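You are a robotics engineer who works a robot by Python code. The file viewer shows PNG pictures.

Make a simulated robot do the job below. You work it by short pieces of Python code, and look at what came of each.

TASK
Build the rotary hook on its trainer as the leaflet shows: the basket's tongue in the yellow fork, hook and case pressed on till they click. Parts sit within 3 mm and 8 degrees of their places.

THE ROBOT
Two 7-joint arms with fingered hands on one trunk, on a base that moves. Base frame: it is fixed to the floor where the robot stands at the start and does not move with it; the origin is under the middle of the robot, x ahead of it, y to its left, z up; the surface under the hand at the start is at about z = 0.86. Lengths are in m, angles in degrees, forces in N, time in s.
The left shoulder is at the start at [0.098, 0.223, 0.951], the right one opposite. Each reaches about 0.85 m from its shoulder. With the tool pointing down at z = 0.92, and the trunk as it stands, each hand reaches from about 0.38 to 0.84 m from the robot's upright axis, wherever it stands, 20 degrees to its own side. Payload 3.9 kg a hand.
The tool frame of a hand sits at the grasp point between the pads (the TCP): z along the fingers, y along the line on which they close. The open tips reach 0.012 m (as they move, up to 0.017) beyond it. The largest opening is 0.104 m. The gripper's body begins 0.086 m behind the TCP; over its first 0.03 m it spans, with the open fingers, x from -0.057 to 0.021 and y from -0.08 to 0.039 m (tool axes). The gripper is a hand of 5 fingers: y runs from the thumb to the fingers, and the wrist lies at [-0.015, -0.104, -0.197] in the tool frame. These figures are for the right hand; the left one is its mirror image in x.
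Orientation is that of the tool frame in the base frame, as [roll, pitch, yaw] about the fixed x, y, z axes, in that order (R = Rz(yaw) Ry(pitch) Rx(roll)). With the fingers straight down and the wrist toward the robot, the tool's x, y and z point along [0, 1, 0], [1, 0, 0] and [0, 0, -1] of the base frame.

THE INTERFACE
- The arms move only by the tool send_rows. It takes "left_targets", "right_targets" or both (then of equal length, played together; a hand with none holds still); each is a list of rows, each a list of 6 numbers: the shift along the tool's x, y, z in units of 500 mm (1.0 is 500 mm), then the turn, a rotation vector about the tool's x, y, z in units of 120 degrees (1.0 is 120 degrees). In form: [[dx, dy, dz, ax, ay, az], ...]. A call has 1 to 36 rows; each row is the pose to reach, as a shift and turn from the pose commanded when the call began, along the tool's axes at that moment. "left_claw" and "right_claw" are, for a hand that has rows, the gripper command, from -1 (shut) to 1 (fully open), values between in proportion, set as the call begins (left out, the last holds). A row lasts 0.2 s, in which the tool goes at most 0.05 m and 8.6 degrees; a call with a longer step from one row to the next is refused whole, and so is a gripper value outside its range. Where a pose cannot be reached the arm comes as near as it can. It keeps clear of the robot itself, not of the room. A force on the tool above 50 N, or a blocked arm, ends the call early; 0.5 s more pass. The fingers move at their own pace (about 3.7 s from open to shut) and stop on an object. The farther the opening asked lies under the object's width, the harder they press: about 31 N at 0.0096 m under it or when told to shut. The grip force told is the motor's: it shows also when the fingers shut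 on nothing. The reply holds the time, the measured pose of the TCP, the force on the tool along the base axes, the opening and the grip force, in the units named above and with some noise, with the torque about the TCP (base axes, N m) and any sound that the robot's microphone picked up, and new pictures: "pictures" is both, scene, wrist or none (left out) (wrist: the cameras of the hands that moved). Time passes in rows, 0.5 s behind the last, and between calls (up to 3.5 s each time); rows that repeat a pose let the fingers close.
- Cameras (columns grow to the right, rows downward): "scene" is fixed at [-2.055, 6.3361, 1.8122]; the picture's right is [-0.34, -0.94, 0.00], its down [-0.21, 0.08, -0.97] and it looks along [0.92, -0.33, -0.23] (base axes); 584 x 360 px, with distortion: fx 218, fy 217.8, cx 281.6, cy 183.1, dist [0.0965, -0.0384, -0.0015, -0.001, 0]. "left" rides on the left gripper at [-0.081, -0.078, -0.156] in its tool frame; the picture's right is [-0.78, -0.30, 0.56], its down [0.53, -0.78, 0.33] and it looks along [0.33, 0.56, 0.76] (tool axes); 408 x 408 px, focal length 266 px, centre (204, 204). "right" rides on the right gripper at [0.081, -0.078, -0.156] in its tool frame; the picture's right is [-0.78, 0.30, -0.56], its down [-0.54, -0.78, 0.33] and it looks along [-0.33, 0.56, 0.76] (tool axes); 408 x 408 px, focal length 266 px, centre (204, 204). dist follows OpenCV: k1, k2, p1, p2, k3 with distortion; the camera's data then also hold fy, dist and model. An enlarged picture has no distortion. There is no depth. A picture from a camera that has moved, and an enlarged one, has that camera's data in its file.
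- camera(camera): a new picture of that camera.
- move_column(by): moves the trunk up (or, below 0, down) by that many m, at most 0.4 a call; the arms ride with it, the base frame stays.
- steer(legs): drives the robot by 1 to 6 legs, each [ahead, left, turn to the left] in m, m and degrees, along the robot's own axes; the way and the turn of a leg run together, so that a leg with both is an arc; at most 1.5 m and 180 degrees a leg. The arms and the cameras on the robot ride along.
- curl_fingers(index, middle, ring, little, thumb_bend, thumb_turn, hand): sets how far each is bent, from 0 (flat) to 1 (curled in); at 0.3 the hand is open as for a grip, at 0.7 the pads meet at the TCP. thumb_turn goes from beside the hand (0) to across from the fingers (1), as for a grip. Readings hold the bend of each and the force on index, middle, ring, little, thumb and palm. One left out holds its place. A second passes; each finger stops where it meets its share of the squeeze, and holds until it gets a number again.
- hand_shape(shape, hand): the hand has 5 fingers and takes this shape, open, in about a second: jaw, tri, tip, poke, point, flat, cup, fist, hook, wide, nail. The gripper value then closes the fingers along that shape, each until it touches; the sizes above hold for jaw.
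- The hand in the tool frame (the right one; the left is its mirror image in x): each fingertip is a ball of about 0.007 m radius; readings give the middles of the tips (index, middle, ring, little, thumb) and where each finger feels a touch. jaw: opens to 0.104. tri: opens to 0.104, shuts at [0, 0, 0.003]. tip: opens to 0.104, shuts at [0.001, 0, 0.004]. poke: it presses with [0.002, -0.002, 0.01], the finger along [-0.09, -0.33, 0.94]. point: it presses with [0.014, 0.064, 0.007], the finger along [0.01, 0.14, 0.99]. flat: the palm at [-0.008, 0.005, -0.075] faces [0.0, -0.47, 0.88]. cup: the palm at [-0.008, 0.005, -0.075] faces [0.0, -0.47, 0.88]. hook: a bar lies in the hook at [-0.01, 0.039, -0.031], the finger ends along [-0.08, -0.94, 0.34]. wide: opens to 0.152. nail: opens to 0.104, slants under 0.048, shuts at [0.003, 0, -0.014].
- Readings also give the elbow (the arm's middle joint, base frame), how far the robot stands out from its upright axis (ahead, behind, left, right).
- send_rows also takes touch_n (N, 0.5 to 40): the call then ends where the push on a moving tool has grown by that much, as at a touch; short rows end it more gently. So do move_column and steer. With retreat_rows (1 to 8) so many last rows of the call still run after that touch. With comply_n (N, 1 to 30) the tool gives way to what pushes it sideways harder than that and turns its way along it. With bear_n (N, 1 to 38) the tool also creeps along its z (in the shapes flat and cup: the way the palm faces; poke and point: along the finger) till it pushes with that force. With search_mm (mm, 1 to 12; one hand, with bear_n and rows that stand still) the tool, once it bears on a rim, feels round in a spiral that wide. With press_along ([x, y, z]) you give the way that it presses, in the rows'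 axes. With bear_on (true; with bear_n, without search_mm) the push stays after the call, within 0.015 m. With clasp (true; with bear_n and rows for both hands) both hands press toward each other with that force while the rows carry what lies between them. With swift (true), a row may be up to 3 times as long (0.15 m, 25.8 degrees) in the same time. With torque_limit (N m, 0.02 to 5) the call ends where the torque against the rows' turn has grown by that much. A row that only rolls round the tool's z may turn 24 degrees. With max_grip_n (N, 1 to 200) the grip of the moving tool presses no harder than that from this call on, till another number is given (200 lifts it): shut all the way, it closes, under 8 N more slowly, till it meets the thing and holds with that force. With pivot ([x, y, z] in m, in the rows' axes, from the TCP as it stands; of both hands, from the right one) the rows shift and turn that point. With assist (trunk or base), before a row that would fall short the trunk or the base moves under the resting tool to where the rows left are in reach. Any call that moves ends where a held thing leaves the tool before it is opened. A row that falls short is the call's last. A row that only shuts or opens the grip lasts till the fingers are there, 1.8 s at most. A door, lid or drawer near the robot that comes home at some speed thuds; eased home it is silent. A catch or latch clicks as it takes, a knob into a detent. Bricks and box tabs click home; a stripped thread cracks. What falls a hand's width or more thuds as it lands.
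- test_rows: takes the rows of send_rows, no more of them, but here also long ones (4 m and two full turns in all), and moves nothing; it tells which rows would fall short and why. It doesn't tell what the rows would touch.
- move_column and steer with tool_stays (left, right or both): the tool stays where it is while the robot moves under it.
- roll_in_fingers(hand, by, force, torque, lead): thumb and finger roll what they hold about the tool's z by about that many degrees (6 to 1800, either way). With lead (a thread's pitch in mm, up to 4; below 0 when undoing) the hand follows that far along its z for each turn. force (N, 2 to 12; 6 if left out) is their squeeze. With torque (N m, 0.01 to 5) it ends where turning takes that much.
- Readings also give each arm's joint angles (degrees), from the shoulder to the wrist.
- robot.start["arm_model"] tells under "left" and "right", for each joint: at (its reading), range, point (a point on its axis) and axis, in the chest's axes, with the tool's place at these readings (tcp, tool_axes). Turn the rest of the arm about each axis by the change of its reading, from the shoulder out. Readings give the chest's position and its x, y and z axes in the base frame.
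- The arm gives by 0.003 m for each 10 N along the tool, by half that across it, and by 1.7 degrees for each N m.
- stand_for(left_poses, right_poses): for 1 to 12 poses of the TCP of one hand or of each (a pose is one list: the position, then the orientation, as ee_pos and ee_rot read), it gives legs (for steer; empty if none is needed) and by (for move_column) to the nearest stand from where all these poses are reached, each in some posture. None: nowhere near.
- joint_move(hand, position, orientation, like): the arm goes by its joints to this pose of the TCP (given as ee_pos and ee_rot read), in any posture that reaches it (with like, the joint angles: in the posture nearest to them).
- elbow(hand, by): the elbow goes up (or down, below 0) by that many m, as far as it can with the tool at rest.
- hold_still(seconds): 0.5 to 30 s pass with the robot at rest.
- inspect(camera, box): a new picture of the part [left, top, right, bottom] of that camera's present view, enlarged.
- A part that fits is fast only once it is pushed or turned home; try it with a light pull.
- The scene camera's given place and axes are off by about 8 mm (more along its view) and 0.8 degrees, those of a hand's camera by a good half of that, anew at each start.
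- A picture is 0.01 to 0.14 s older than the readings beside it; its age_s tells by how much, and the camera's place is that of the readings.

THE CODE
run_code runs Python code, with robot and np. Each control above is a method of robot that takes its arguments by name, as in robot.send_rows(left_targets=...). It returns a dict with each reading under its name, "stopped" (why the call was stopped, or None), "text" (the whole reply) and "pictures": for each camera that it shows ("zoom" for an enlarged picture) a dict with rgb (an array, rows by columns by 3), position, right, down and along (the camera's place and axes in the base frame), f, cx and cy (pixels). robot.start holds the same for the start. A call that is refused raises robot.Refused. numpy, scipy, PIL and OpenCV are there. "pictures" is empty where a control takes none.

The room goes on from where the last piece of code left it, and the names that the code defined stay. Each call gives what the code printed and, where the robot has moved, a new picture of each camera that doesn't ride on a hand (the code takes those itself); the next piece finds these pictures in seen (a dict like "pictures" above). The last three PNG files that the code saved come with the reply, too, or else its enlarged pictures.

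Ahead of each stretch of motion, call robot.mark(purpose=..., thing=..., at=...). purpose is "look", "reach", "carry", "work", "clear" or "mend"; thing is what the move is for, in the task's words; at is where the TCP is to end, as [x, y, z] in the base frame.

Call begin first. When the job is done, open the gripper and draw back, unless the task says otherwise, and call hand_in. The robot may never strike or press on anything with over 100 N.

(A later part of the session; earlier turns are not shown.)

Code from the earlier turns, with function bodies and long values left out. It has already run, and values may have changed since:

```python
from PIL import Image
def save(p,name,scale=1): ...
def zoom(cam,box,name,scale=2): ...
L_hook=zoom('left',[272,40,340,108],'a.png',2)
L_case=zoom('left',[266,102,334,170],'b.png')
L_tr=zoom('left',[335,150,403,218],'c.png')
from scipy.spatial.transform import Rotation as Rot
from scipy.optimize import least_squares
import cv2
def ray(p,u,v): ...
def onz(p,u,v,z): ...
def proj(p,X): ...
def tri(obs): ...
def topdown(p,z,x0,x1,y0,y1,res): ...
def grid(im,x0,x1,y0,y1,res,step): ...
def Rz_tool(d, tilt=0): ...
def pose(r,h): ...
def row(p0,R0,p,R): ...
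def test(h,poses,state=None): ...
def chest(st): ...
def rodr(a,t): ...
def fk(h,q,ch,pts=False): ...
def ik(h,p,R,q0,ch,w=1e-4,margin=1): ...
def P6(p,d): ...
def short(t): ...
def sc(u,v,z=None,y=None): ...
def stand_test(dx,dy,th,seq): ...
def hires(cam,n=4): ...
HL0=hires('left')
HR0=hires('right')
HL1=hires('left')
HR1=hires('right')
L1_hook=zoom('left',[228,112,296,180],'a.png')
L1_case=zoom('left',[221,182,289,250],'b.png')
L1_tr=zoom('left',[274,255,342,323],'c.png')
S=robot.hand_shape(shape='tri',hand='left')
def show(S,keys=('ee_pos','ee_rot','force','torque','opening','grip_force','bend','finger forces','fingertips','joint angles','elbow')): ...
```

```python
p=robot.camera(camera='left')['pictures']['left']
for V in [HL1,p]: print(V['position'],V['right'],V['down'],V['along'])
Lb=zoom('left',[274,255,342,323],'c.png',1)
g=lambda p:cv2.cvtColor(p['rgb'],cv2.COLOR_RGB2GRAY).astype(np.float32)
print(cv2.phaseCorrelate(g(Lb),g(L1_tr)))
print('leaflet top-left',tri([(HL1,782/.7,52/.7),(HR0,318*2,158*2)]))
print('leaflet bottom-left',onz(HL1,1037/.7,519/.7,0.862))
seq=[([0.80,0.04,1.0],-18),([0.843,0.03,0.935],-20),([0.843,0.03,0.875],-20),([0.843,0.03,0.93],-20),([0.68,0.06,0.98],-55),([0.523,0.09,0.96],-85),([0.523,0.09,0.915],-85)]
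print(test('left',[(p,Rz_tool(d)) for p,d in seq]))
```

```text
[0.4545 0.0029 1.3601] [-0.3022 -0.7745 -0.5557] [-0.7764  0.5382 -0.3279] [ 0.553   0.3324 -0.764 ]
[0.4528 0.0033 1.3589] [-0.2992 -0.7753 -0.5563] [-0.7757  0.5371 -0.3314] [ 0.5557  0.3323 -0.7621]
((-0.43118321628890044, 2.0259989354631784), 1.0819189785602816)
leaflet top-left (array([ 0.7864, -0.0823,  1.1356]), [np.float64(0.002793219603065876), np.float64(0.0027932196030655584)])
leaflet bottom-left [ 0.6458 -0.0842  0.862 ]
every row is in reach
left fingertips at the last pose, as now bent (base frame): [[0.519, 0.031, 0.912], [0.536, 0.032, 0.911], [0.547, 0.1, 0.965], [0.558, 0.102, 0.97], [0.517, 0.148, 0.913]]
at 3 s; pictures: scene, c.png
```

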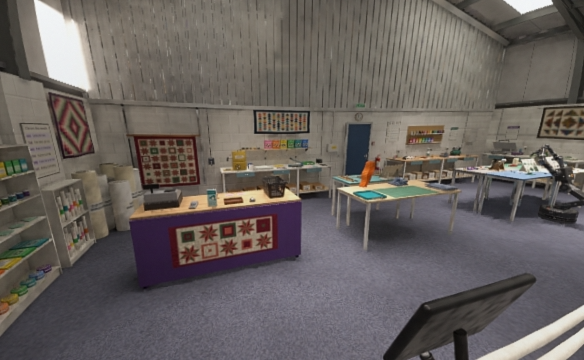

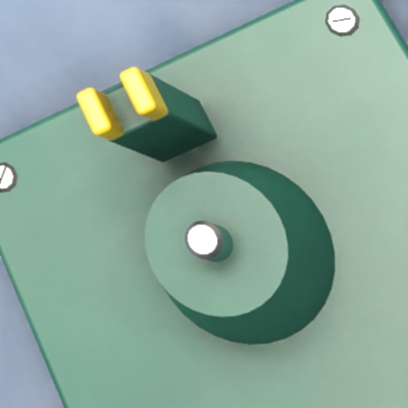

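```python
print('pred shift',proj(L1_tr,[0.5229,0.0909,0.9])-proj(Lb,[0.5229,0.0909,0.9]))
from scipy.spatial.transform import Slerp
from math import comb
CMD=[np.array([0.5308,0.0848,1.2040]),Rot.from_euler('xyz',[-179.9,0,89.8],degrees=True)]
def bez(P,t):
    n=len(P)-1;return sum(comb(n,i)*(1-t)**(n-i)*t**i*np.array(P[i],float) for i in range(n+1))
def plan(p1,R1,via=(),step=0.04,ang=7.5,rwin=(0,1),nmin=2):
    p0,R0=CMD;P=[p0]+list(via)+[p1]
    ts=np.linspace(0,1,400);C=np.array([bez(P,t) for t in ts]);L=np.r_[0,np.cumsum(np.linalg.norm(np.diff(C,axis=0),axis=1))]
    rv=(R0.inv()*R1).as_rotvec()
    for n in range(nmin,37):
        u=np.arange(1,n+1);w=np.minimum(np.minimum(u,n+1-u),3).astype(float);s=np.cumsum(w)/w.sum()
        ps=np.array([[np.interp(x*L[-1],L,C[:,k]) for k in range(3)] for x in s]) if L[-1]>1e-9 else np.array([p0]*n)
        rs=np.clip((s-rwin[0])/(rwin[1]-rwin[0]),0,1)
        if np.linalg.norm(np.diff(np.vstack([p0,ps]),axis=0),axis=1).max()<=step and np.diff(np.r_[0,rs]).max()*np.degrees(np.linalg.norm(rv))<=ang: break
    return [(ps[i],R0*Rot.from_rotvec(rv*rs[i])) for i in range(n)]
def claw(w): return float(np.clip(2*w/0.104-1,-1,1))
def play(poses,w=None,quiet=False,**kw):
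    global S,CMD
    rows=[row(CMD[0],CMD[1],p,R) for p,R in poses]
    if w is not None: kw['left_claw']=claw(w)
    S=robot.send_rows(left_targets=rows,**kw)
    if S['stopped'] or 'bear_n' in kw or 'comply_n' in kw: CMD=[pose(S,'left')[0],poses[-1][1]]
    else: CMD=[np.array(poses[-1][0],float),poses[-1][1]]
    if not quiet: show(S)
    return S
def chk(poses): return short(robot.test_rows(left_targets=[row(CMD[0],CMD[1],p,R) for p,R in poses])['text'])
pl=plan([0.843,0.030,0.925],Rz_tool(-20),via=[[0.82,0.035,1.08]])
print(len(pl),chk(pl))
robot.mark(purpose='reach',thing='hook',at=[0.843,0.030,0.878])
play(pl,w=0.066)
HL2=hires('left');HL2['state']=S;HL2['cmd']=list(CMD)
save(HL2,'a.png',0.7)
```

```text
pred shift [[0.5184 0.3511]]
13 every row is in reach
t 6.8 stopped: None
   left_ee_pos: [0.8407, 0.0309, 0.9262]
   left_ee_rot: [-179.7, 0.2, 69.9]
   left_force: [-0.2, -0.6, 0.5]
   left_torque: [-0.05, 0.03, -0.04]
   left_opening: 0.0663
   left_grip_force: 0.0
   left_shape: tri
   left_bend: [0.44, 0.45, 0.95, 0.96, 0.45, 0.99]
   left_finger forces: [0.0, 0.1, 0.0, 0.0, 0.0, 0.0]
   left_fingertips: [[-0.0076, 0.0399, 0.004], [0.0093, 0.0396, 0.0043], [0.0257, -0.0072, -0.0558], [0.0357, -0.008, -0.0616], [0.0005, -0.0402, 0.0025]]
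   left_joint angles: [124.8, 28.9, -87.1, 56.1, 90.9, -70.4, 8.6]
   left_elbow: [0.4812, 0.2006, 1.0368]
   left joints allow a turn about the tool's z of: [40.0, -90.0]
at 7 s; pictures: scene, a.png
```

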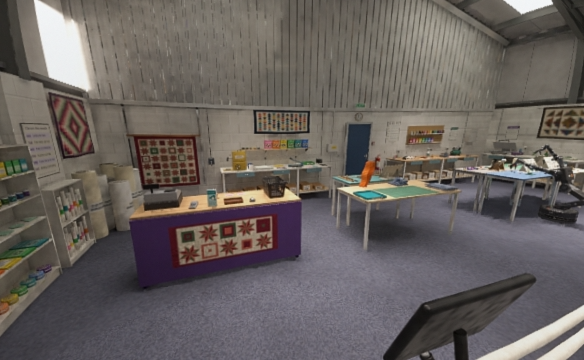

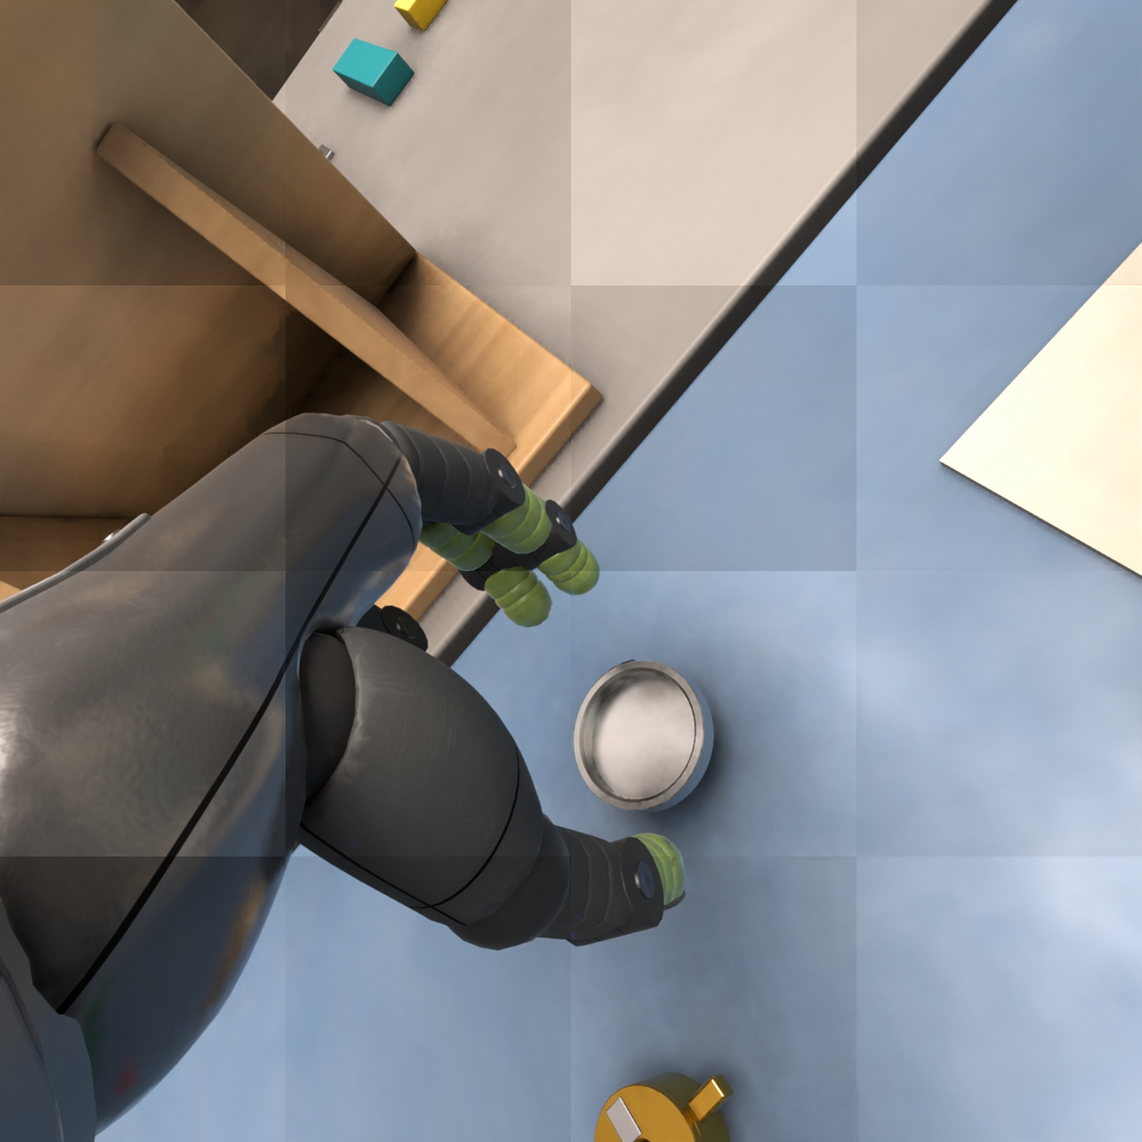

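```python
print(HL2['position'],HL2['along'])
r=robot.test_rows(left_targets=[[0]*6]);print(r.keys(),r['text'])
p=robot.camera(camera='left')['pictures']['left'];print(p['position'],p['along'])
pp,R=pose(S,'left');print(R.inv().apply(HL2['position']-pp),R.inv().apply([HL2['right'],HL2['down'],HL2['along']]))
print(S['chest position'],S['robot x, y, heading'],S['trunk travel left (down, up)'])
L2_hook=zoom('left',[196,229,264,297],'a.png',2.5)
L2_f=zoom('left',[160,165,228,233],'b.png',2)
L2_t=zoom('left',[190,280,258,348],'c.png',2)
```

```text
[ 0.7417 -0.0196  1.0818] [ 0.6339  0.1209 -0.7639]
dict_keys(['stopped', 'text', 'every row is in reach', 'left fingertips at the last pose, as now bent (base frame)', 'pictures']) every row is in reach
left fingertips at the last pose, as now bent (base frame): [[0.876, 0.008, 0.921], [0.882, 0.024, 0.921], [0.843, 0.055, 0.98], [0.846, 0.066, 0.986], [0.803, 0.044, 0.922]]
[ 0.7417 -0.0196  1.0818] [ 0.6339  0.1209 -0.7639]
[-0.082  -0.0764 -0.1549] [[-0.776  -0.2949  0.5576]
 [ 0.5349 -0.7759  0.3343]
 [ 0.334   0.5577  0.7598]]
[0.1624, -0.1604, 0.962] [0.0979, -0.1565, -0.1] [-0.092, 0.3]
at 7 s; pictures: scene, a.png, b.png, c.png
```

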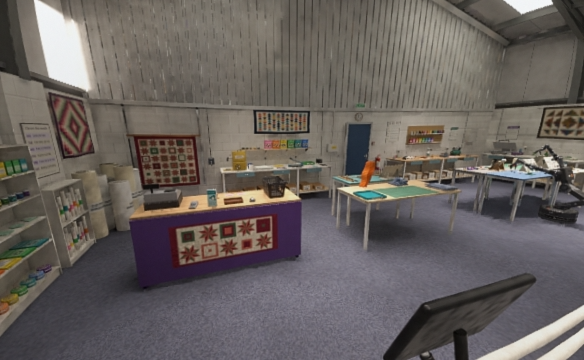

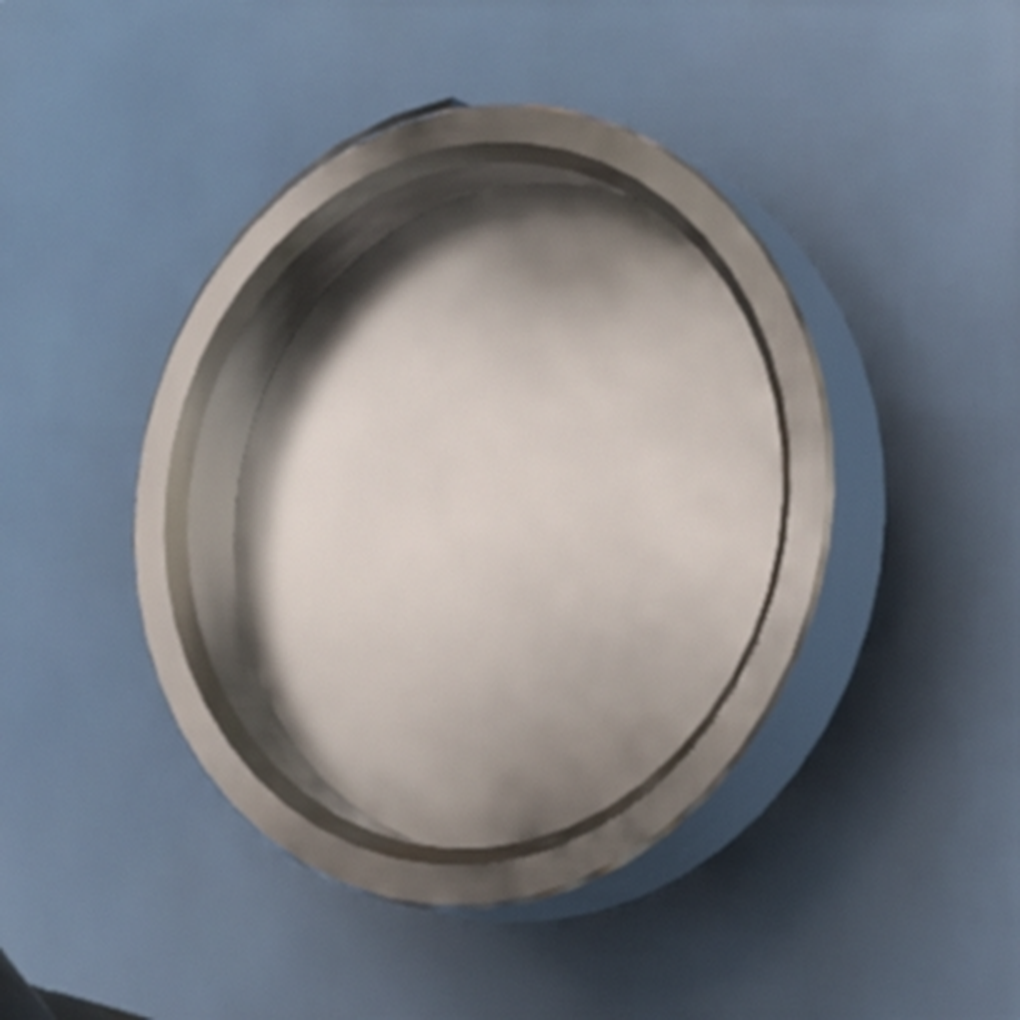

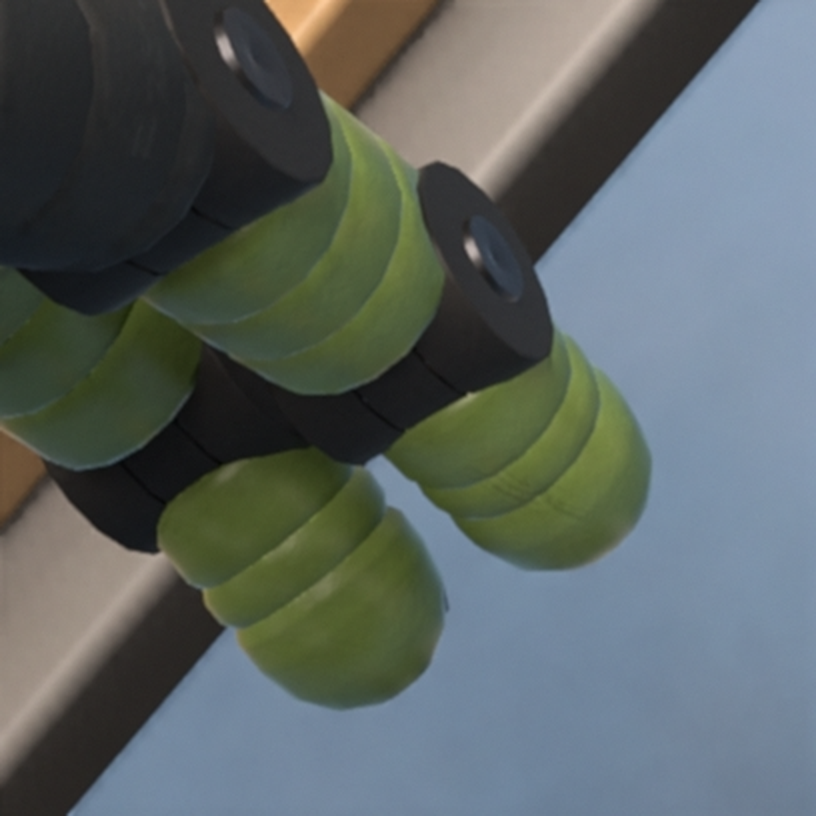

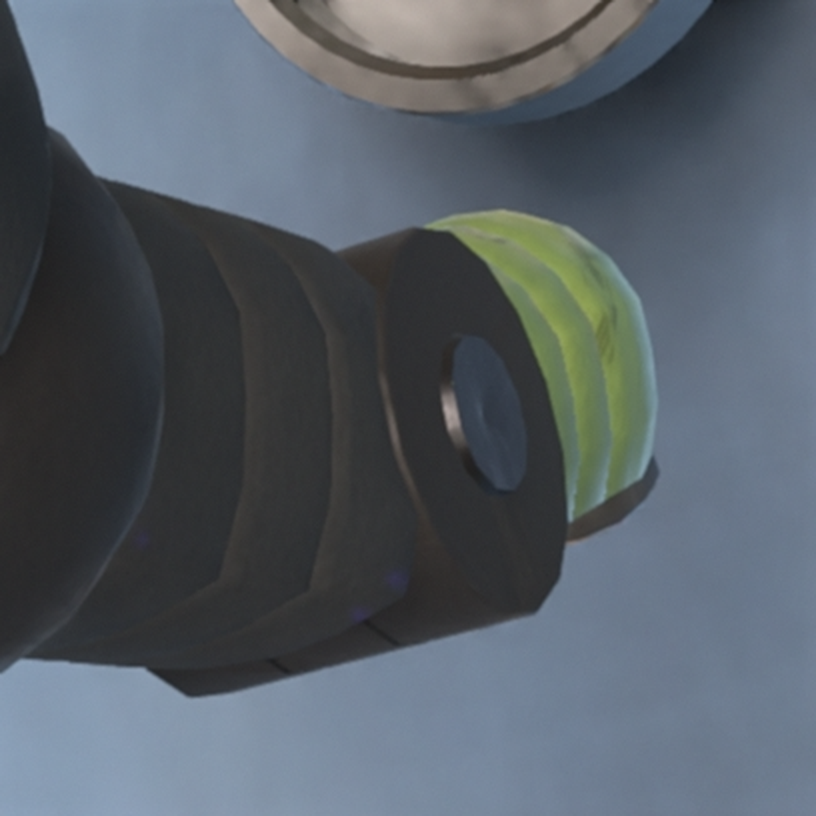

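```python
Mp=np.array([-0.0813,-0.0776,-0.1558])
MR=Rot.from_matrix(np.array([[-0.7758,-0.2965,0.557],[0.5347,-0.7765,0.3323],[0.334,0.556,0.7611]]).T)
def campic(p,pos,R):
    q=dict(p);m=R.as_matrix();q.update(position=np.array(pos),right=m[:,0],down=m[:,1],along=m[:,2]);return q
def sphere_outline(p,c,r):
    d=np.array(c)-p['position'];D=np.linalg.norm(d);d/=D;a=np.cross(d,[1,0,0.1]);a/=np.linalg.norm(a);b=np.cross(d,a)
    t=np.linspace(0,2*np.pi,60);rr=r/np.sqrt(1-(r/D)**2)
    return proj(p,np.array(c)+rr*(np.outer(np.cos(t),a)+np.outer(np.sin(t),b)))
def draw(p,curves,name,sc=2,pts=()):
    im=np.array(Image.fromarray(p['rgb']).resize((int(p['rgb'].shape[1]*sc),int(p['rgb'].shape[0]*sc)),Image.LANCZOS))
    cols=[(255,0,0),(0,255,0),(255,0,255),(0,255,255),(255,255,0),(0,0,255)]
    for i,c in enumerate(curves): cv2.polylines(im,[np.round((c*sc-0.5)*16).astype(np.int32)],False,cols[i%6],1,cv2.LINE_AA,4)
    for q in pts: cv2.circle(im,tuple(np.round(np.array(q)*sc-0.5).astype(int)),1,(255,255,255),-1)
    if name: Image.fromarray(im).save(name)
    return im
ims=[]
for p in [L2_f,L2_t]:
    q=campic(p,Mp,MR);T=S['left_fingertips']
    ims.append(draw(q,[sphere_outline(q,T[i],0.007) for i in (0,1,4)],None,1.5))
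Image.fromarray(np.hstack(ims)).save('a.png')
def crop(p,u,v,h):
    u=int(u);v=int(v);u0=max(u-h,0);v0=max(v-h,0);q=dict(p);q['rgb']=p['rgb'][v0:v0+2*h,u0:u0+2*h].copy();q['cx']=p['cx']-u0;q['cy']=p['cy']-v0;return q
# common points
PT={'lf':[(HL0,1010/.7,115/.7),(HL1,879/.7,330/.7),(HL2,940/.7,461/.7)],'wd':[(HL0,866/.7,75/.7),(HL1,754/.7,268/.7),(HL2,596/.7,390/.7)],'lug':[(HL0,854/.7,305/.7),(HL1,727/.7,518/.7),(HL2,720/.7,1083/.7)],'inner':[(HL0,737/.7,38/.7),(HL1,677/.7,160/.7),(HL2,415/.7,252/.7)]}
rows=[];CR={}
for k,l in PT.items():
    CR[k]=[crop(p,u,v,25) for p,u,v in l]
    rows.append(np.hstack([draw(c,[],None,6) for c in CR[k]]))
Image.fromarray(np.vstack(rows)).save('b.png')
```

```text
at 7 s; pictures: a.png, b.png
```

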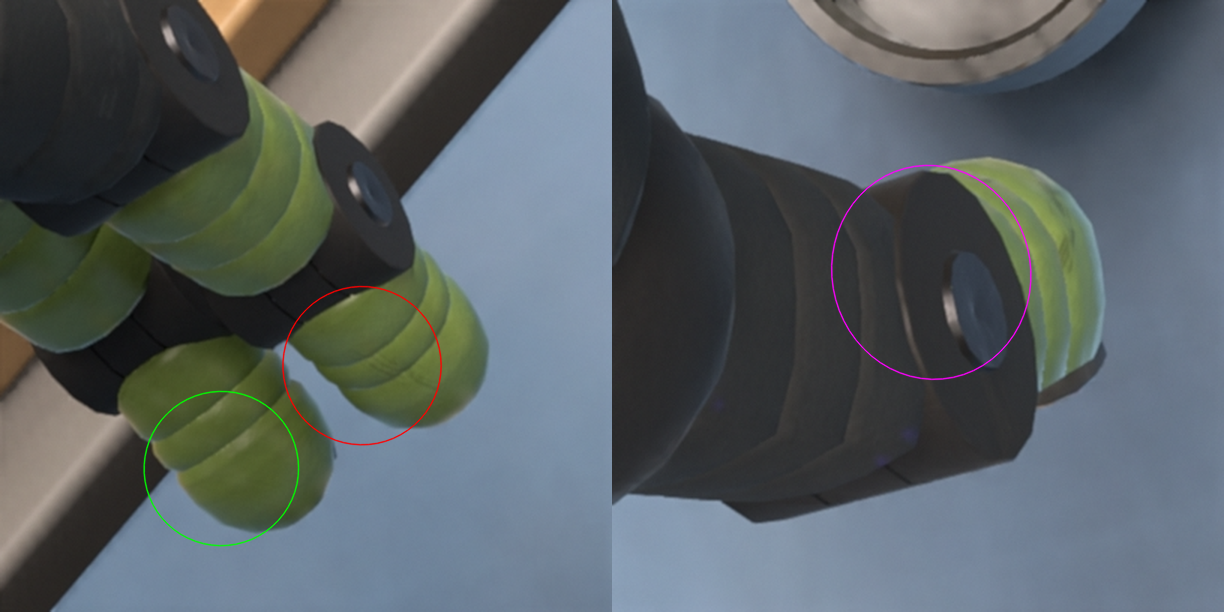

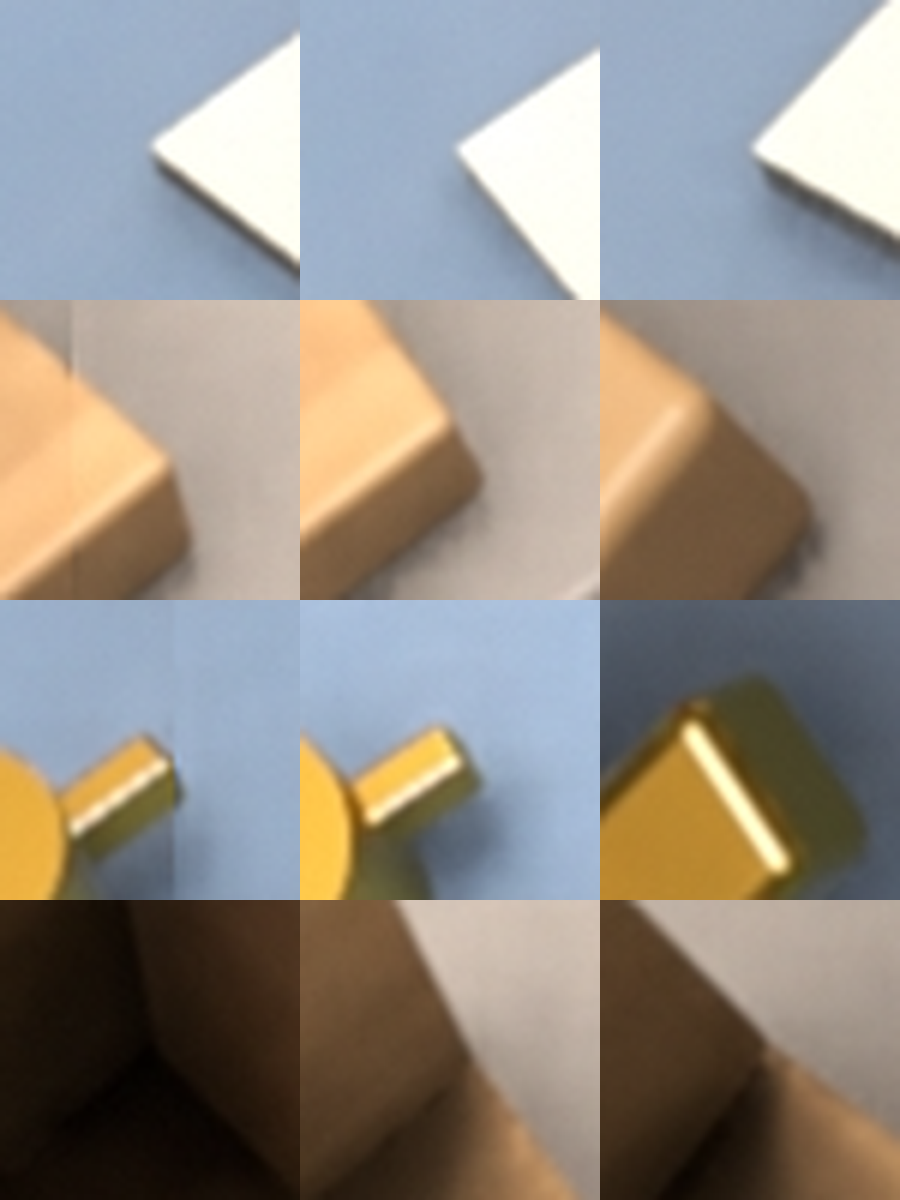

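```python
from scipy.ndimage import map_coordinates,gaussian_filter
def circ(c,r,t=None,n=90):
    t=np.linspace(0,2*np.pi,n) if t is None else t
    return np.array(c)+r*np.stack([np.cos(t),np.sin(t),0*t],-1)
def nrm(p,uv):
    uv=np.atleast_2d(uv);return np.stack([(uv[:,0]-p['cx'])/p['f'],(uv[:,1]-p['cy'])/p['f'],np.ones(len(uv))],-1)
def back(p,uv,z):
    d=nrm(p,uv)@np.array([p['right'],p['down'],p['along']]);return p['position']+d*((z-p['position'][2])/d[:,2])[:,None]
def edges(p,c,r,ch=(1,0,-1),sign=-1,w=(8,3,2),arc=(0,360),n=72,fixr=False):
    # sign -1: channel falls going outward; 0: either
    I=gaussian_filter(p['rgb'].astype(float)@np.array(ch,float),0.8);c=np.array(c,float)
    arcs=arc if isinstance(arc,list) else [arc]
    t=np.radians(np.concatenate([np.linspace(a,b,max(4,int(n*(b-a)/360)),endpoint=False) for a,b in arcs]))
    for ww in w:
        P=proj(p,circ(c,r,t));T=proj(p,circ(c,r,t+1e-3))-P;N=np.stack([T[:,1],-T[:,0]],-1);N/=np.linalg.norm(N,axis=1)[:,None]
        if np.mean(np.sum(N*(P-proj(p,c)),1))<0:N=-N
        s=np.arange(-ww,ww+.01,0.1);Q=P[:,None]+s[None,:,None]*N[:,None]
        V=map_coordinates(I,[Q[...,1]-.5,Q[...,0]-.5],order=3,mode='nearest');G=np.gradient(V,axis=1);G=G*sign if sign else abs(G)
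        k=G.argmax(1);E=Q[np.arange(len(t)),k];gm=G.max(1)
        ok=(k>0)&(k<len(s)-1)&(gm>0.25*np.median(gm))&(E.min(1)>2)&(E[:,0]<I.shape[1]-2)&(E[:,1]<I.shape[0]-2);E=E[ok]
        X=back(p,E,c[2])
        f=lambda x:np.linalg.norm(X[:,:2]-x[:2],axis=1)-(r if fixr else x[2])
        sol=least_squares(f,[c[0],c[1],r],loss='cauchy',f_scale=1.5e-4);c[:2]=sol.x[:2];r=sol.x[2]
    good=abs(sol.fun)<max(3*np.median(abs(sol.fun)),1e-4)
    return c,r,E[good]
VW={}
def addview(name,p,st,cmd=None):
    Rc=Rot.from_matrix(np.array([p['right'],p['down'],p['along']]).T);R1=Rc*MR.inv();p1=p['position']-R1.apply(Mp)
    p2,R2=pose(st,'left');VW[name]=dict(meas=[(p1,R1),(p2,R2)],cmd=cmd,p=(p1+p2)/2,R=Rot.concatenate([R1,R2]).mean())
    print(name,p1,p2,R1.as_euler('xyz',degrees=True),R2.as_euler('xyz',degrees=True),cmd and cmd[0])
addview('0',HL0,HL0['state']);addview('1',HL1,HL1['state']);addview('2',HL2,HL2['state'],HL2['cmd'])
OP=[];OC=[];OT=[];INIT={}
def addpt(name,v,p,u,vv,sig=1.0): OP.append((name,v,nrm(p,[u,vv])[0],sig/p['f']))
def addc(name,v,p,c,r,**kw):
    c,r,E=edges(p,c,r,**kw);OC[:]=[o for o in OC if (o[0],o[1])!=(name,v)];OC.append((name,v,nrm(p,E),0.4/p['f']*np.sqrt(len(E)/4)));INIT.setdefault(name,np.r_[c,r]);print(name,v,c,round(r,5),len(E))
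    return draw(p,[proj(p,circ(c,r))],None,1,E)
ims=[]
ims.append(addc('hook','0',L_hook,onz(L_hook,405/2,389/2,.879),.023))
ims.append(addc('hook','1',L1_hook,onz(L1_hook,401/2,404/2,.879),.023))
ims.append(addc('hook','2',L2_hook,onz(L2_hook,484/2.5,490/2.5,.879),.023,w=(14,4,2)))
for v,p,a,b in [('0',L_case,(340,149),(487,692)),('1',L1_case,(334,96),(439,716))]:
    ims.append(addc('case',v,p,onz(p,a[0]/2,a[1]/2,.877),.0145,ch=(1,0,-0.5),w=(4,2,2)))
    ims.append(addc('bob',v,p,onz(p,b[0]/2,b[1]/2,.870),.0125,ch=(1,-1,0),w=(4,2,2)))
for v,p,a,b in [('0',L_tr,(431,467),(442,503)),('1',L1_tr,(404,485),(432,493))]:
    ims.append(addc('shaft',v,p,onz(p,a[0]/2,a[1]/2,.912),.004,ch=(1,1,1),w=(3,2,2)))
    ims.append(addc('cone',v,p,onz(p,b[0]/2,b[1]/2,.900),.018,ch=(1,1,1),sign=0,w=(5,2,2)))
ims.append(ims[0]*0)
Image.fromarray(np.vstack([np.hstack(ims[i:i+4]) for i in (0,4,8)])).save('a.png')
for k,l in {'lf':[(150,149),(155,150),(150,150)],'wd':[(168,163),(147,118),(105,98)],'lug':[(158,150),(152,143),(143,190)],'inner':[None,(170,157),(168,145)]}.items():
    for i,q in enumerate(l):
        if q: addpt(k,str(i),CR[k][i],q[0]/6,q[1]/6,0.5 if k=='lf' else 1.0);INIT.setdefault(k,onz(CR[k][i],q[0]/6,q[1]/6,0.87))
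for k,a,b in [('forkL',(203,228),(185,229)),('forkR',(300,173),(274,188)),('screw',(651,128),(683,43))]:
    addpt(k,'0',L_tr,a[0]/2,a[1]/2);addpt(k,'1',L1_tr,b[0]/2,b[1]/2);INIT[k]=tri([(L_tr,a[0]/2,a[1]/2),(L1_tr,b[0]/2,b[1]/2)])[0]
T=HL2['state']['left_fingertips']
OT=[(np.array(T[0]),nrm(L2_f,[413/1.5,353/1.5])[0],0.005),(np.array(T[1]),nrm(L2_f,[258/1.5,456/1.5])[0],0.005),(np.array(T[4]),nrm(L2_t,[380/1.5,280/1.5])[0],0.009)]
EXTRA=[]
def ba(usetips=True,verbose=True):
    global SOL,CM,CRm,VP
    vs=list(VW);names=[n for n in INIT if any(o[0]==n for o in OP+OC)];idx={};x0=[0]*6+[0]*6*len(vs)
    for n in names: idx[n]=slice(len(x0),len(x0)+len(INIT[n]));x0+=list(INIT[n])
    def unpack(x):
        mp=Mp+x[:3];mR=Rot.from_rotvec(x[3:6])*MR;C={};Tl={}
        for i,v in enumerate(vs):
            d=x[6+6*i:12+6*i];R=Rot.from_rotvec(d[3:])*VW[v]['R'];p=VW[v]['p']+d[:3];Tl[v]=(p,R);C[v]=(p+R.apply(mp),(R*mR).as_matrix())
        return mp,mR,C,Tl
    def f(x):
        mp,mR,C,Tl=unpack(x);res=[x[:3]/0.003,x[3:6]/np.radians(0.35)]
        for i,v in enumerate(vs): res+= [x[6+6*i:9+6*i]/0.0005,x[9+6*i:12+6*i]/np.radians(0.07)]
        for n,v,d,s in OP:
            X=(x[idx[n]][:3]-C[v][0])@C[v][1];res.append((X[:2]/X[2]-d[:2])/s)
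        for n,v,D,s in OC:
            c=x[idx[n]];W=D@C[v][1].T;l=(c[2]-C[v][0][2])/W[:,2];X=C[v][0]+W*l[:,None]
            res.append((np.linalg.norm(X[:,:2]-c[:2],axis=1)-c[3])/(l*s))
        if usetips:
            for X,d,s in OT:
                X=mR.inv().apply(X-mp);res.append((X[:2]/X[2]-d[:2])/s)
        for e in EXTRA: res.append(np.atleast_1d(e({n:x[idx[n]] for n in names})))
        return np.concatenate(res)
    s=least_squares(f,np.array(x0,float),x_scale=1e-3,loss='soft_l1',f_scale=2)
    sd=np.sqrt(np.diag(np.linalg.pinv(s.jac.T@s.jac)))
    CM,CRm,C,VP=unpack(s.x);SOL={n:s.x[idx[n]] for n in names}
    if verbose:
        print('cost',s.cost,'mount mm',s.x[:3]*1e3,sd[:3]*1e3,'deg',np.degrees(s.x[3:6]),np.degrees(sd[3:6]))
        for i,v in enumerate(vs): print(' view',v,VP[v][0],VP[v][1].as_euler('xyz',degrees=True).round(2),(s.x[6+6*i:9+6*i]*1e3).round(2),np.degrees(s.x[9+6*i:12+6*i]).round(2),'' if not VW[v]['cmd'] else ((VP[v][0]-VW[v]['cmd'][0])*1e3).round(2))
        for n in names: print(' ',n,SOL[n],(sd[idx[n]]*1e3).round(2))
def cal(p,v): return campic(p,VP[v][0]+VP[v][1].apply(CM),VP[v][1]*CRm)
ba(False);ba(True)
```

```text
0 [0.4317 0.2475 1.2037] [0.4311 0.2477 1.2041] [-179.8726    0.0031   89.8667] [-179.9    0.    89.9] None
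1 [0.5316 0.084  1.2039] [0.5319 0.0847 1.2033] [-179.6894   -0.0294   89.786 ] [-179.8    0.    89.8] None
2 [0.8419 0.0297 0.9255] [0.8407 0.0309 0.9262] [-179.8392    0.2056   69.9067] [-179.7    0.2   69.9] [0.843 0.03  0.925]
hook 0 [0.8434 0.0304 0.879 ] 0.02238 70
hook 1 [0.8449 0.031  0.879 ] 0.02245 67
hook 2 [0.8489 0.034  0.879 ] 0.02286 58
case 0 [0.765  0.1022 0.877 ] 0.01497 64
bob 0 [0.656  0.1366 0.87  ] 0.01239 68
case 1 [0.7664 0.1025 0.877 ] 0.01501 67
bob 1 [0.6572 0.1369 0.87  ] 0.01239 68
shaft 0 [0.5226 0.0908 0.912 ] 0.00365 72
cone 0 [0.5225 0.0908 0.9   ] 0.01801 55
shaft 1 [0.5233 0.0911 0.912 ] 0.00368 72
cone 1 [0.5231 0.0911 0.9   ] 0.01804 65
cost 7.557009059465688 mount mm [-1.9475  1.1142  0.0278] [2.8305 2.5956 3.    ] deg [-0.3257 -0.0374 -0.3056] [0.1178 0.1502 0.1666]
 view 0 [0.4316 0.2475 1.2041] [-179.92    0.02   89.89] [ 0.13 -0.1   0.19] [-0.02 -0.03  0.01] 
 view 1 [0.5318 0.0845 1.2037] [-179.74   -0.04   89.78] [0.03 0.16 0.08] [ 0.02  0.01 -0.01] 
 view 2 [0.8411 0.0302 0.9256] [-179.76    0.2    69.92] [-0.17 -0.06 -0.28] [0.01 0.01 0.01] [-1.86  0.25  0.56]
  hook [0.8468 0.0312 0.8839 0.0224] [2.86 2.97 3.14 0.07]
  case [0.7693 0.1021 0.88   0.015 ] [2.88 3.02 3.17 0.06]
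  bob [0.6604 0.1359 0.8721 0.0124] [2.85 3.03 3.19 0.06]
  shaft [0.5266 0.0895 0.9138 0.0037] [2.66 2.93 3.17 0.04]
  cone [0.5266 0.0894 0.9019 0.018 ] [2.66 2.94 3.19 0.06]
  lf [ 0.8406 -0.0883  0.8646] [2.74 2.8  3.2 ]
  wd [ 0.9729 -0.0476  0.8717] [3.72 2.98 3.73]
  lug [0.7691 0.0777 0.8747] [2.84 3.   3.17]
  inner [ 1.1595 -0.053   0.8689] [6.65 3.21 4.68]
  forkL [0.5616 0.0949 0.9351] [2.7  2.93 3.25]
  forkR [0.5612 0.0822 0.9353] [2.67 2.92 3.24]
  screw [0.5689 0.034  0.875 ] [2.64 2.9  3.33]
cost 10.111806633765557 mount mm [ 3.1558  0.4156 -0.274 ] [1.2693 1.2706 1.9857] deg [-0.432  -0.03   -0.3353] [0.1046 0.1474 0.1429]
 view 0 [0.4315 0.2476 1.2041] [-179.91    0.02   89.9 ] [ 0.09 -0.04  0.18] [-0.02 -0.03  0.02] 
 view 1 [0.5319 0.0844 1.2038] [-179.75   -0.02   89.77] [0.19 0.05 0.16] [ 0.01 -0.01 -0.02] 
 view 2 [0.841  0.0303 0.9255] [-179.75    0.2    69.92] [-0.28 -0.01 -0.36] [0.01 0.02 0.01] [-1.98  0.3   0.48]
  hook [0.8485 0.0364 0.8837 0.0225] [1.72 1.01 2.27 0.06]
  case [0.7705 0.1075 0.8798 0.015 ] [1.71 1.07 2.31 0.06]
  bob [0.6613 0.1413 0.8717 0.0124] [1.64 1.18 2.36 0.05]
  shaft [0.5271 0.0946 0.9135 0.0037] [1.46 1.26 2.36 0.04]
  cone [0.5271 0.0946 0.9014 0.018 ] [1.47 1.28 2.38 0.05]
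  lf [ 0.8424 -0.0835  0.8643] [1.71 0.99 2.37]
  wd [ 0.9752 -0.0426  0.8714] [2.93 1.1  3.03]
  lug [0.7704 0.083  0.8744] [1.67 1.09 2.33]
  inner [ 1.1627 -0.0479  0.8689] [6.15 1.33 4.1 ]
  forkL [0.5621 0.1001 0.9349] [1.51 1.21 2.43]
  forkR [0.5617 0.0874 0.935 ] [1.5  1.21 2.43]
  screw [0.5696 0.0391 0.8746] [1.52 1.24 2.57]
at 7 s; pictures: a.png
```

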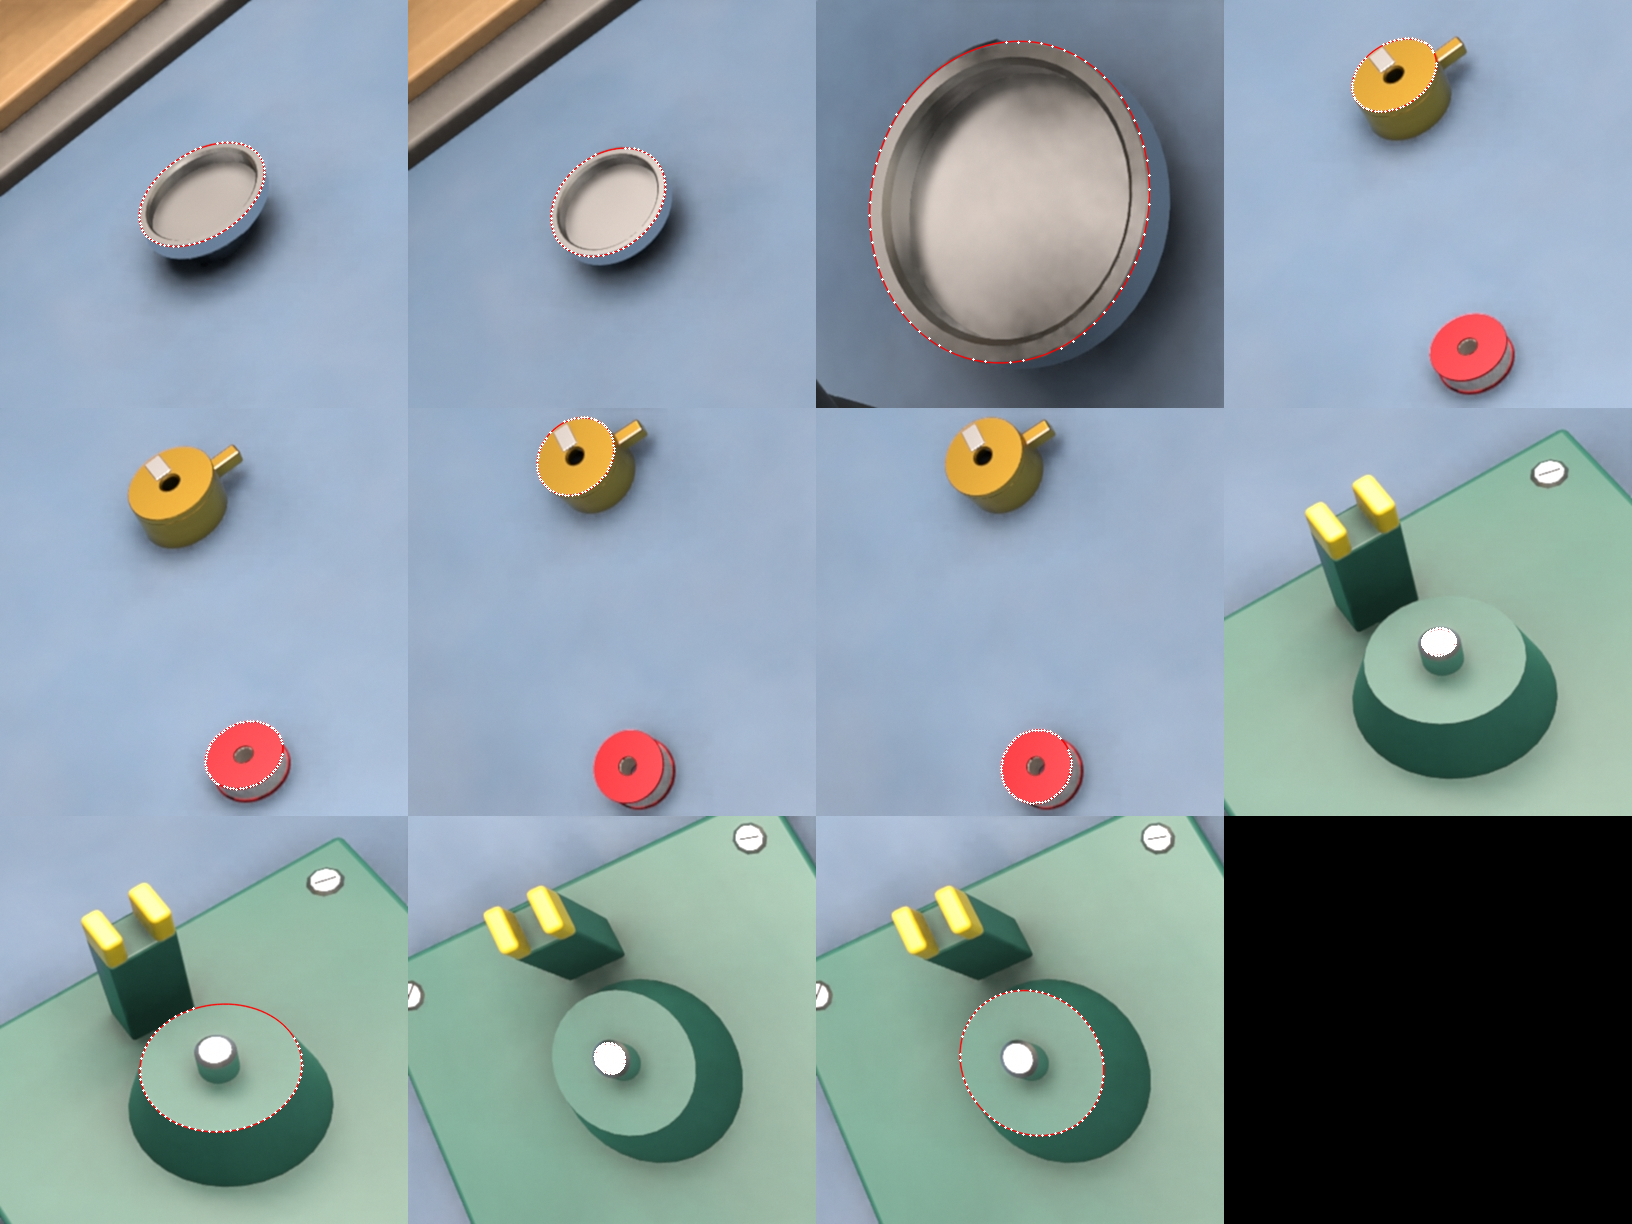

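```python
def zfit(p,uv,c,r,z0):
    return least_squares(lambda z:np.linalg.norm(back(p,np.array(uv,float),z[0])[:,:2]-c[:2],axis=1)-r,[z0]).x[0]
q=cal(L2_hook,'2');c=SOL['hook']
print('wall bottom',zfit(q,np.array([(885,520),(850,700),(700,865)])/2.5,c,0.0227,0.876)-c[2])
ci,ri,_=edges(q,c[:3],0.0202,ch=(1,1,1),sign=1,w=(3,2));print('inner',ci,ri)
print('floor',zfit(q,np.array([(236,520),(290,315)])/2.5,c,ri-0.001,0.878)-c[2])
X=back(q,np.array([455,98])/2.5,c[2]-0.001)[0]-c[:3];print('band end',np.degrees(np.arctan2(X[1],X[0])),np.hypot(*X[:2]))
q=cal(L_case,'0')
print('case h',zfit(q,np.array([(350,280),(400,263)])/2,SOL['case'],0.015,0.862)-SOL['case'][2])
print('bob h',zfit(q,np.array([(500,787),(540,773)])/2,SOL['bob'],0.0124,0.862)-SOL['bob'][2])
for p,uv,x in [(L2_f,(495,258),-0.0076-0.008),(L2_f,(255,58),-0.0076-0.009),(L2_t,(487,412),-0.009)]:
    o,d=ray(campic(p,CM,CRm),uv[0]/2,uv[1]/2);print('joint',o+d*(x-o[0])/d[0])
# leaflet: rectify the view from above using the plate's circle
H=cv2.getPerspectiveTransform(np.float32([[346,778],[272,857],[416,927],[492,859]])/0.7,np.float32([[-55,-44],[-55,44],[55,44],[55,-44]])*14+500)
Image.fromarray(cv2.warpPerspective(HR1['rgb'],H,(1000,1000),flags=cv2.INTER_CUBIC)).save('a.png')
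zz=zoom('right',[95,145,145,195],'b.png')
```

```text
wall bottom -0.006684979204783836
inner [0.8486 0.0366 0.8837] 0.020156727832269256
floor -0.005186910064006733
band end -39.59718576398624 0.023430255194654033
case h -0.018211855503089347
bob h -0.00992654358350209
joint [-0.0156  0.0467 -0.009 ]
joint [-0.0166  0.0484 -0.0339]
joint [-0.009  -0.0472 -0.0185]
at 7 s; pictures: a.png, b.png
```

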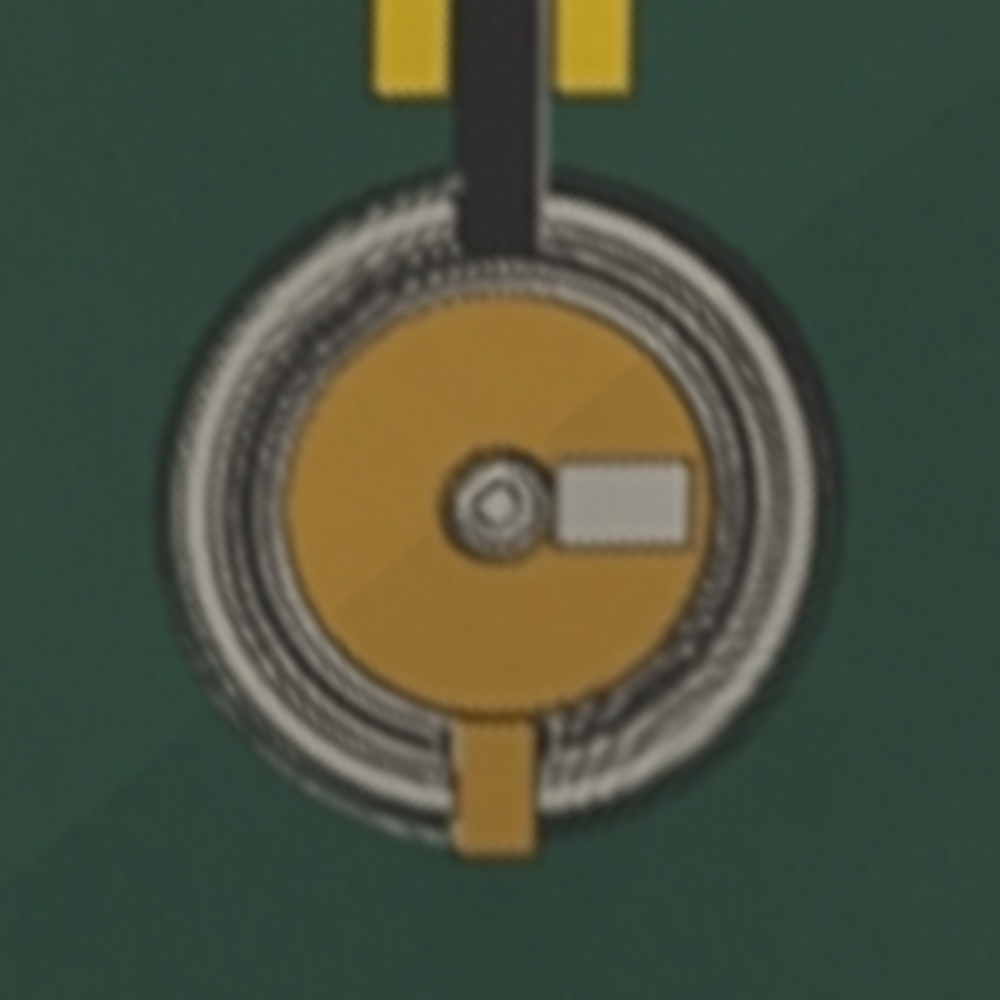

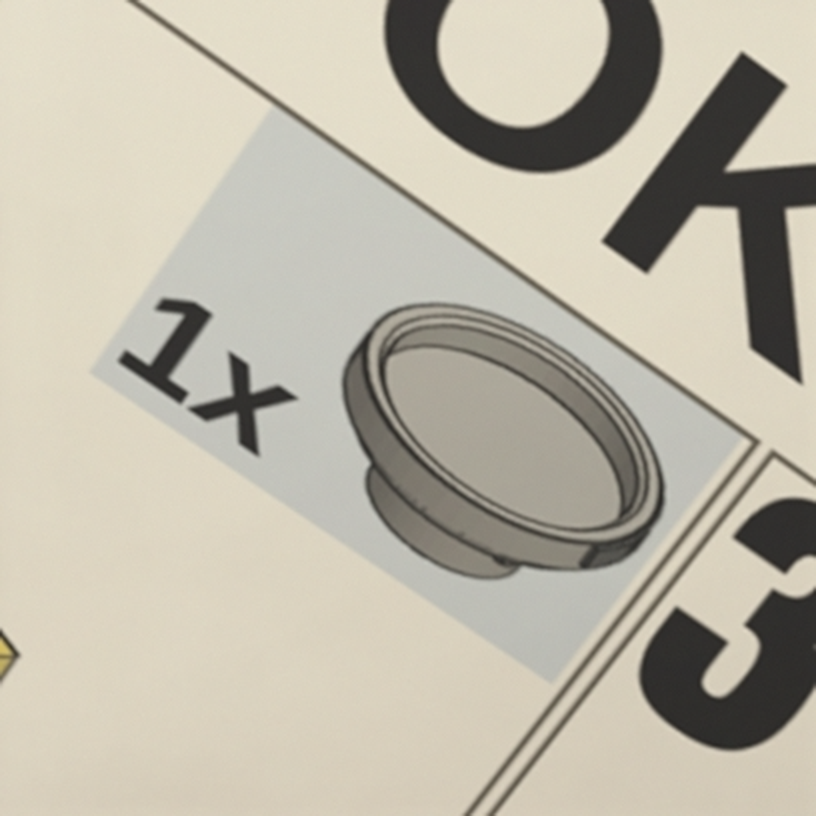

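```python
robot.mark(purpose='reach',thing='hook',at=[0.848,0.035,0.8825])
play(plan([0.8495,0.0345,0.882],Rz_tool(-20),via=[[0.8495,0.0345,0.91]],step=0.018))
L3=zoom('left',[150,180,286,316],'a.png',2.5);S3=S
addview('3',L3,S,list(CMD))
L3h=zoom('left',[168,208,256,296],'b.png',2.5)
```

```text
t 8.0 stopped: None
   left_ee_pos: [0.8471, 0.033, 0.8827]
   left_ee_rot: [-179.7, 0.2, 69.9]
   left_force: [0.6, 0.6, 0.0]
   left_torque: [-0.01, -0.01, -0.02]
   left_opening: 0.0663
   left_grip_force: 0.0
   left_shape: tri
   left_bend: [0.44, 0.45, 0.95, 0.96, 0.45, 0.99]
   left_finger forces: [0.1, 0.0, 0.0, 0.0, 0.0, 0.0]
   left_fingertips: [[-0.0076, 0.0399, 0.004], [0.0093, 0.0396, 0.0043], [0.0257, -0.0072, -0.0558], [0.0357, -0.008, -0.0616], [0.0005, -0.0402, 0.0025]]
   left_joint angles: [120.5, 30.5, -87.2, 58.5, 88.7, -66.6, 9.4]
   left_elbow: [0.485, 0.2087, 1.0141]
   left joints allow a turn about the tool's z of: [40.0, -90.0]
3 [0.846  0.0327 0.8814] [0.8471 0.033  0.8827] [-179.8202    0.2084   69.8776] [-179.7    0.2   69.9] [0.8495 0.0345 0.882 ]
at 8 s; pictures: scene, a.png, b.png
```

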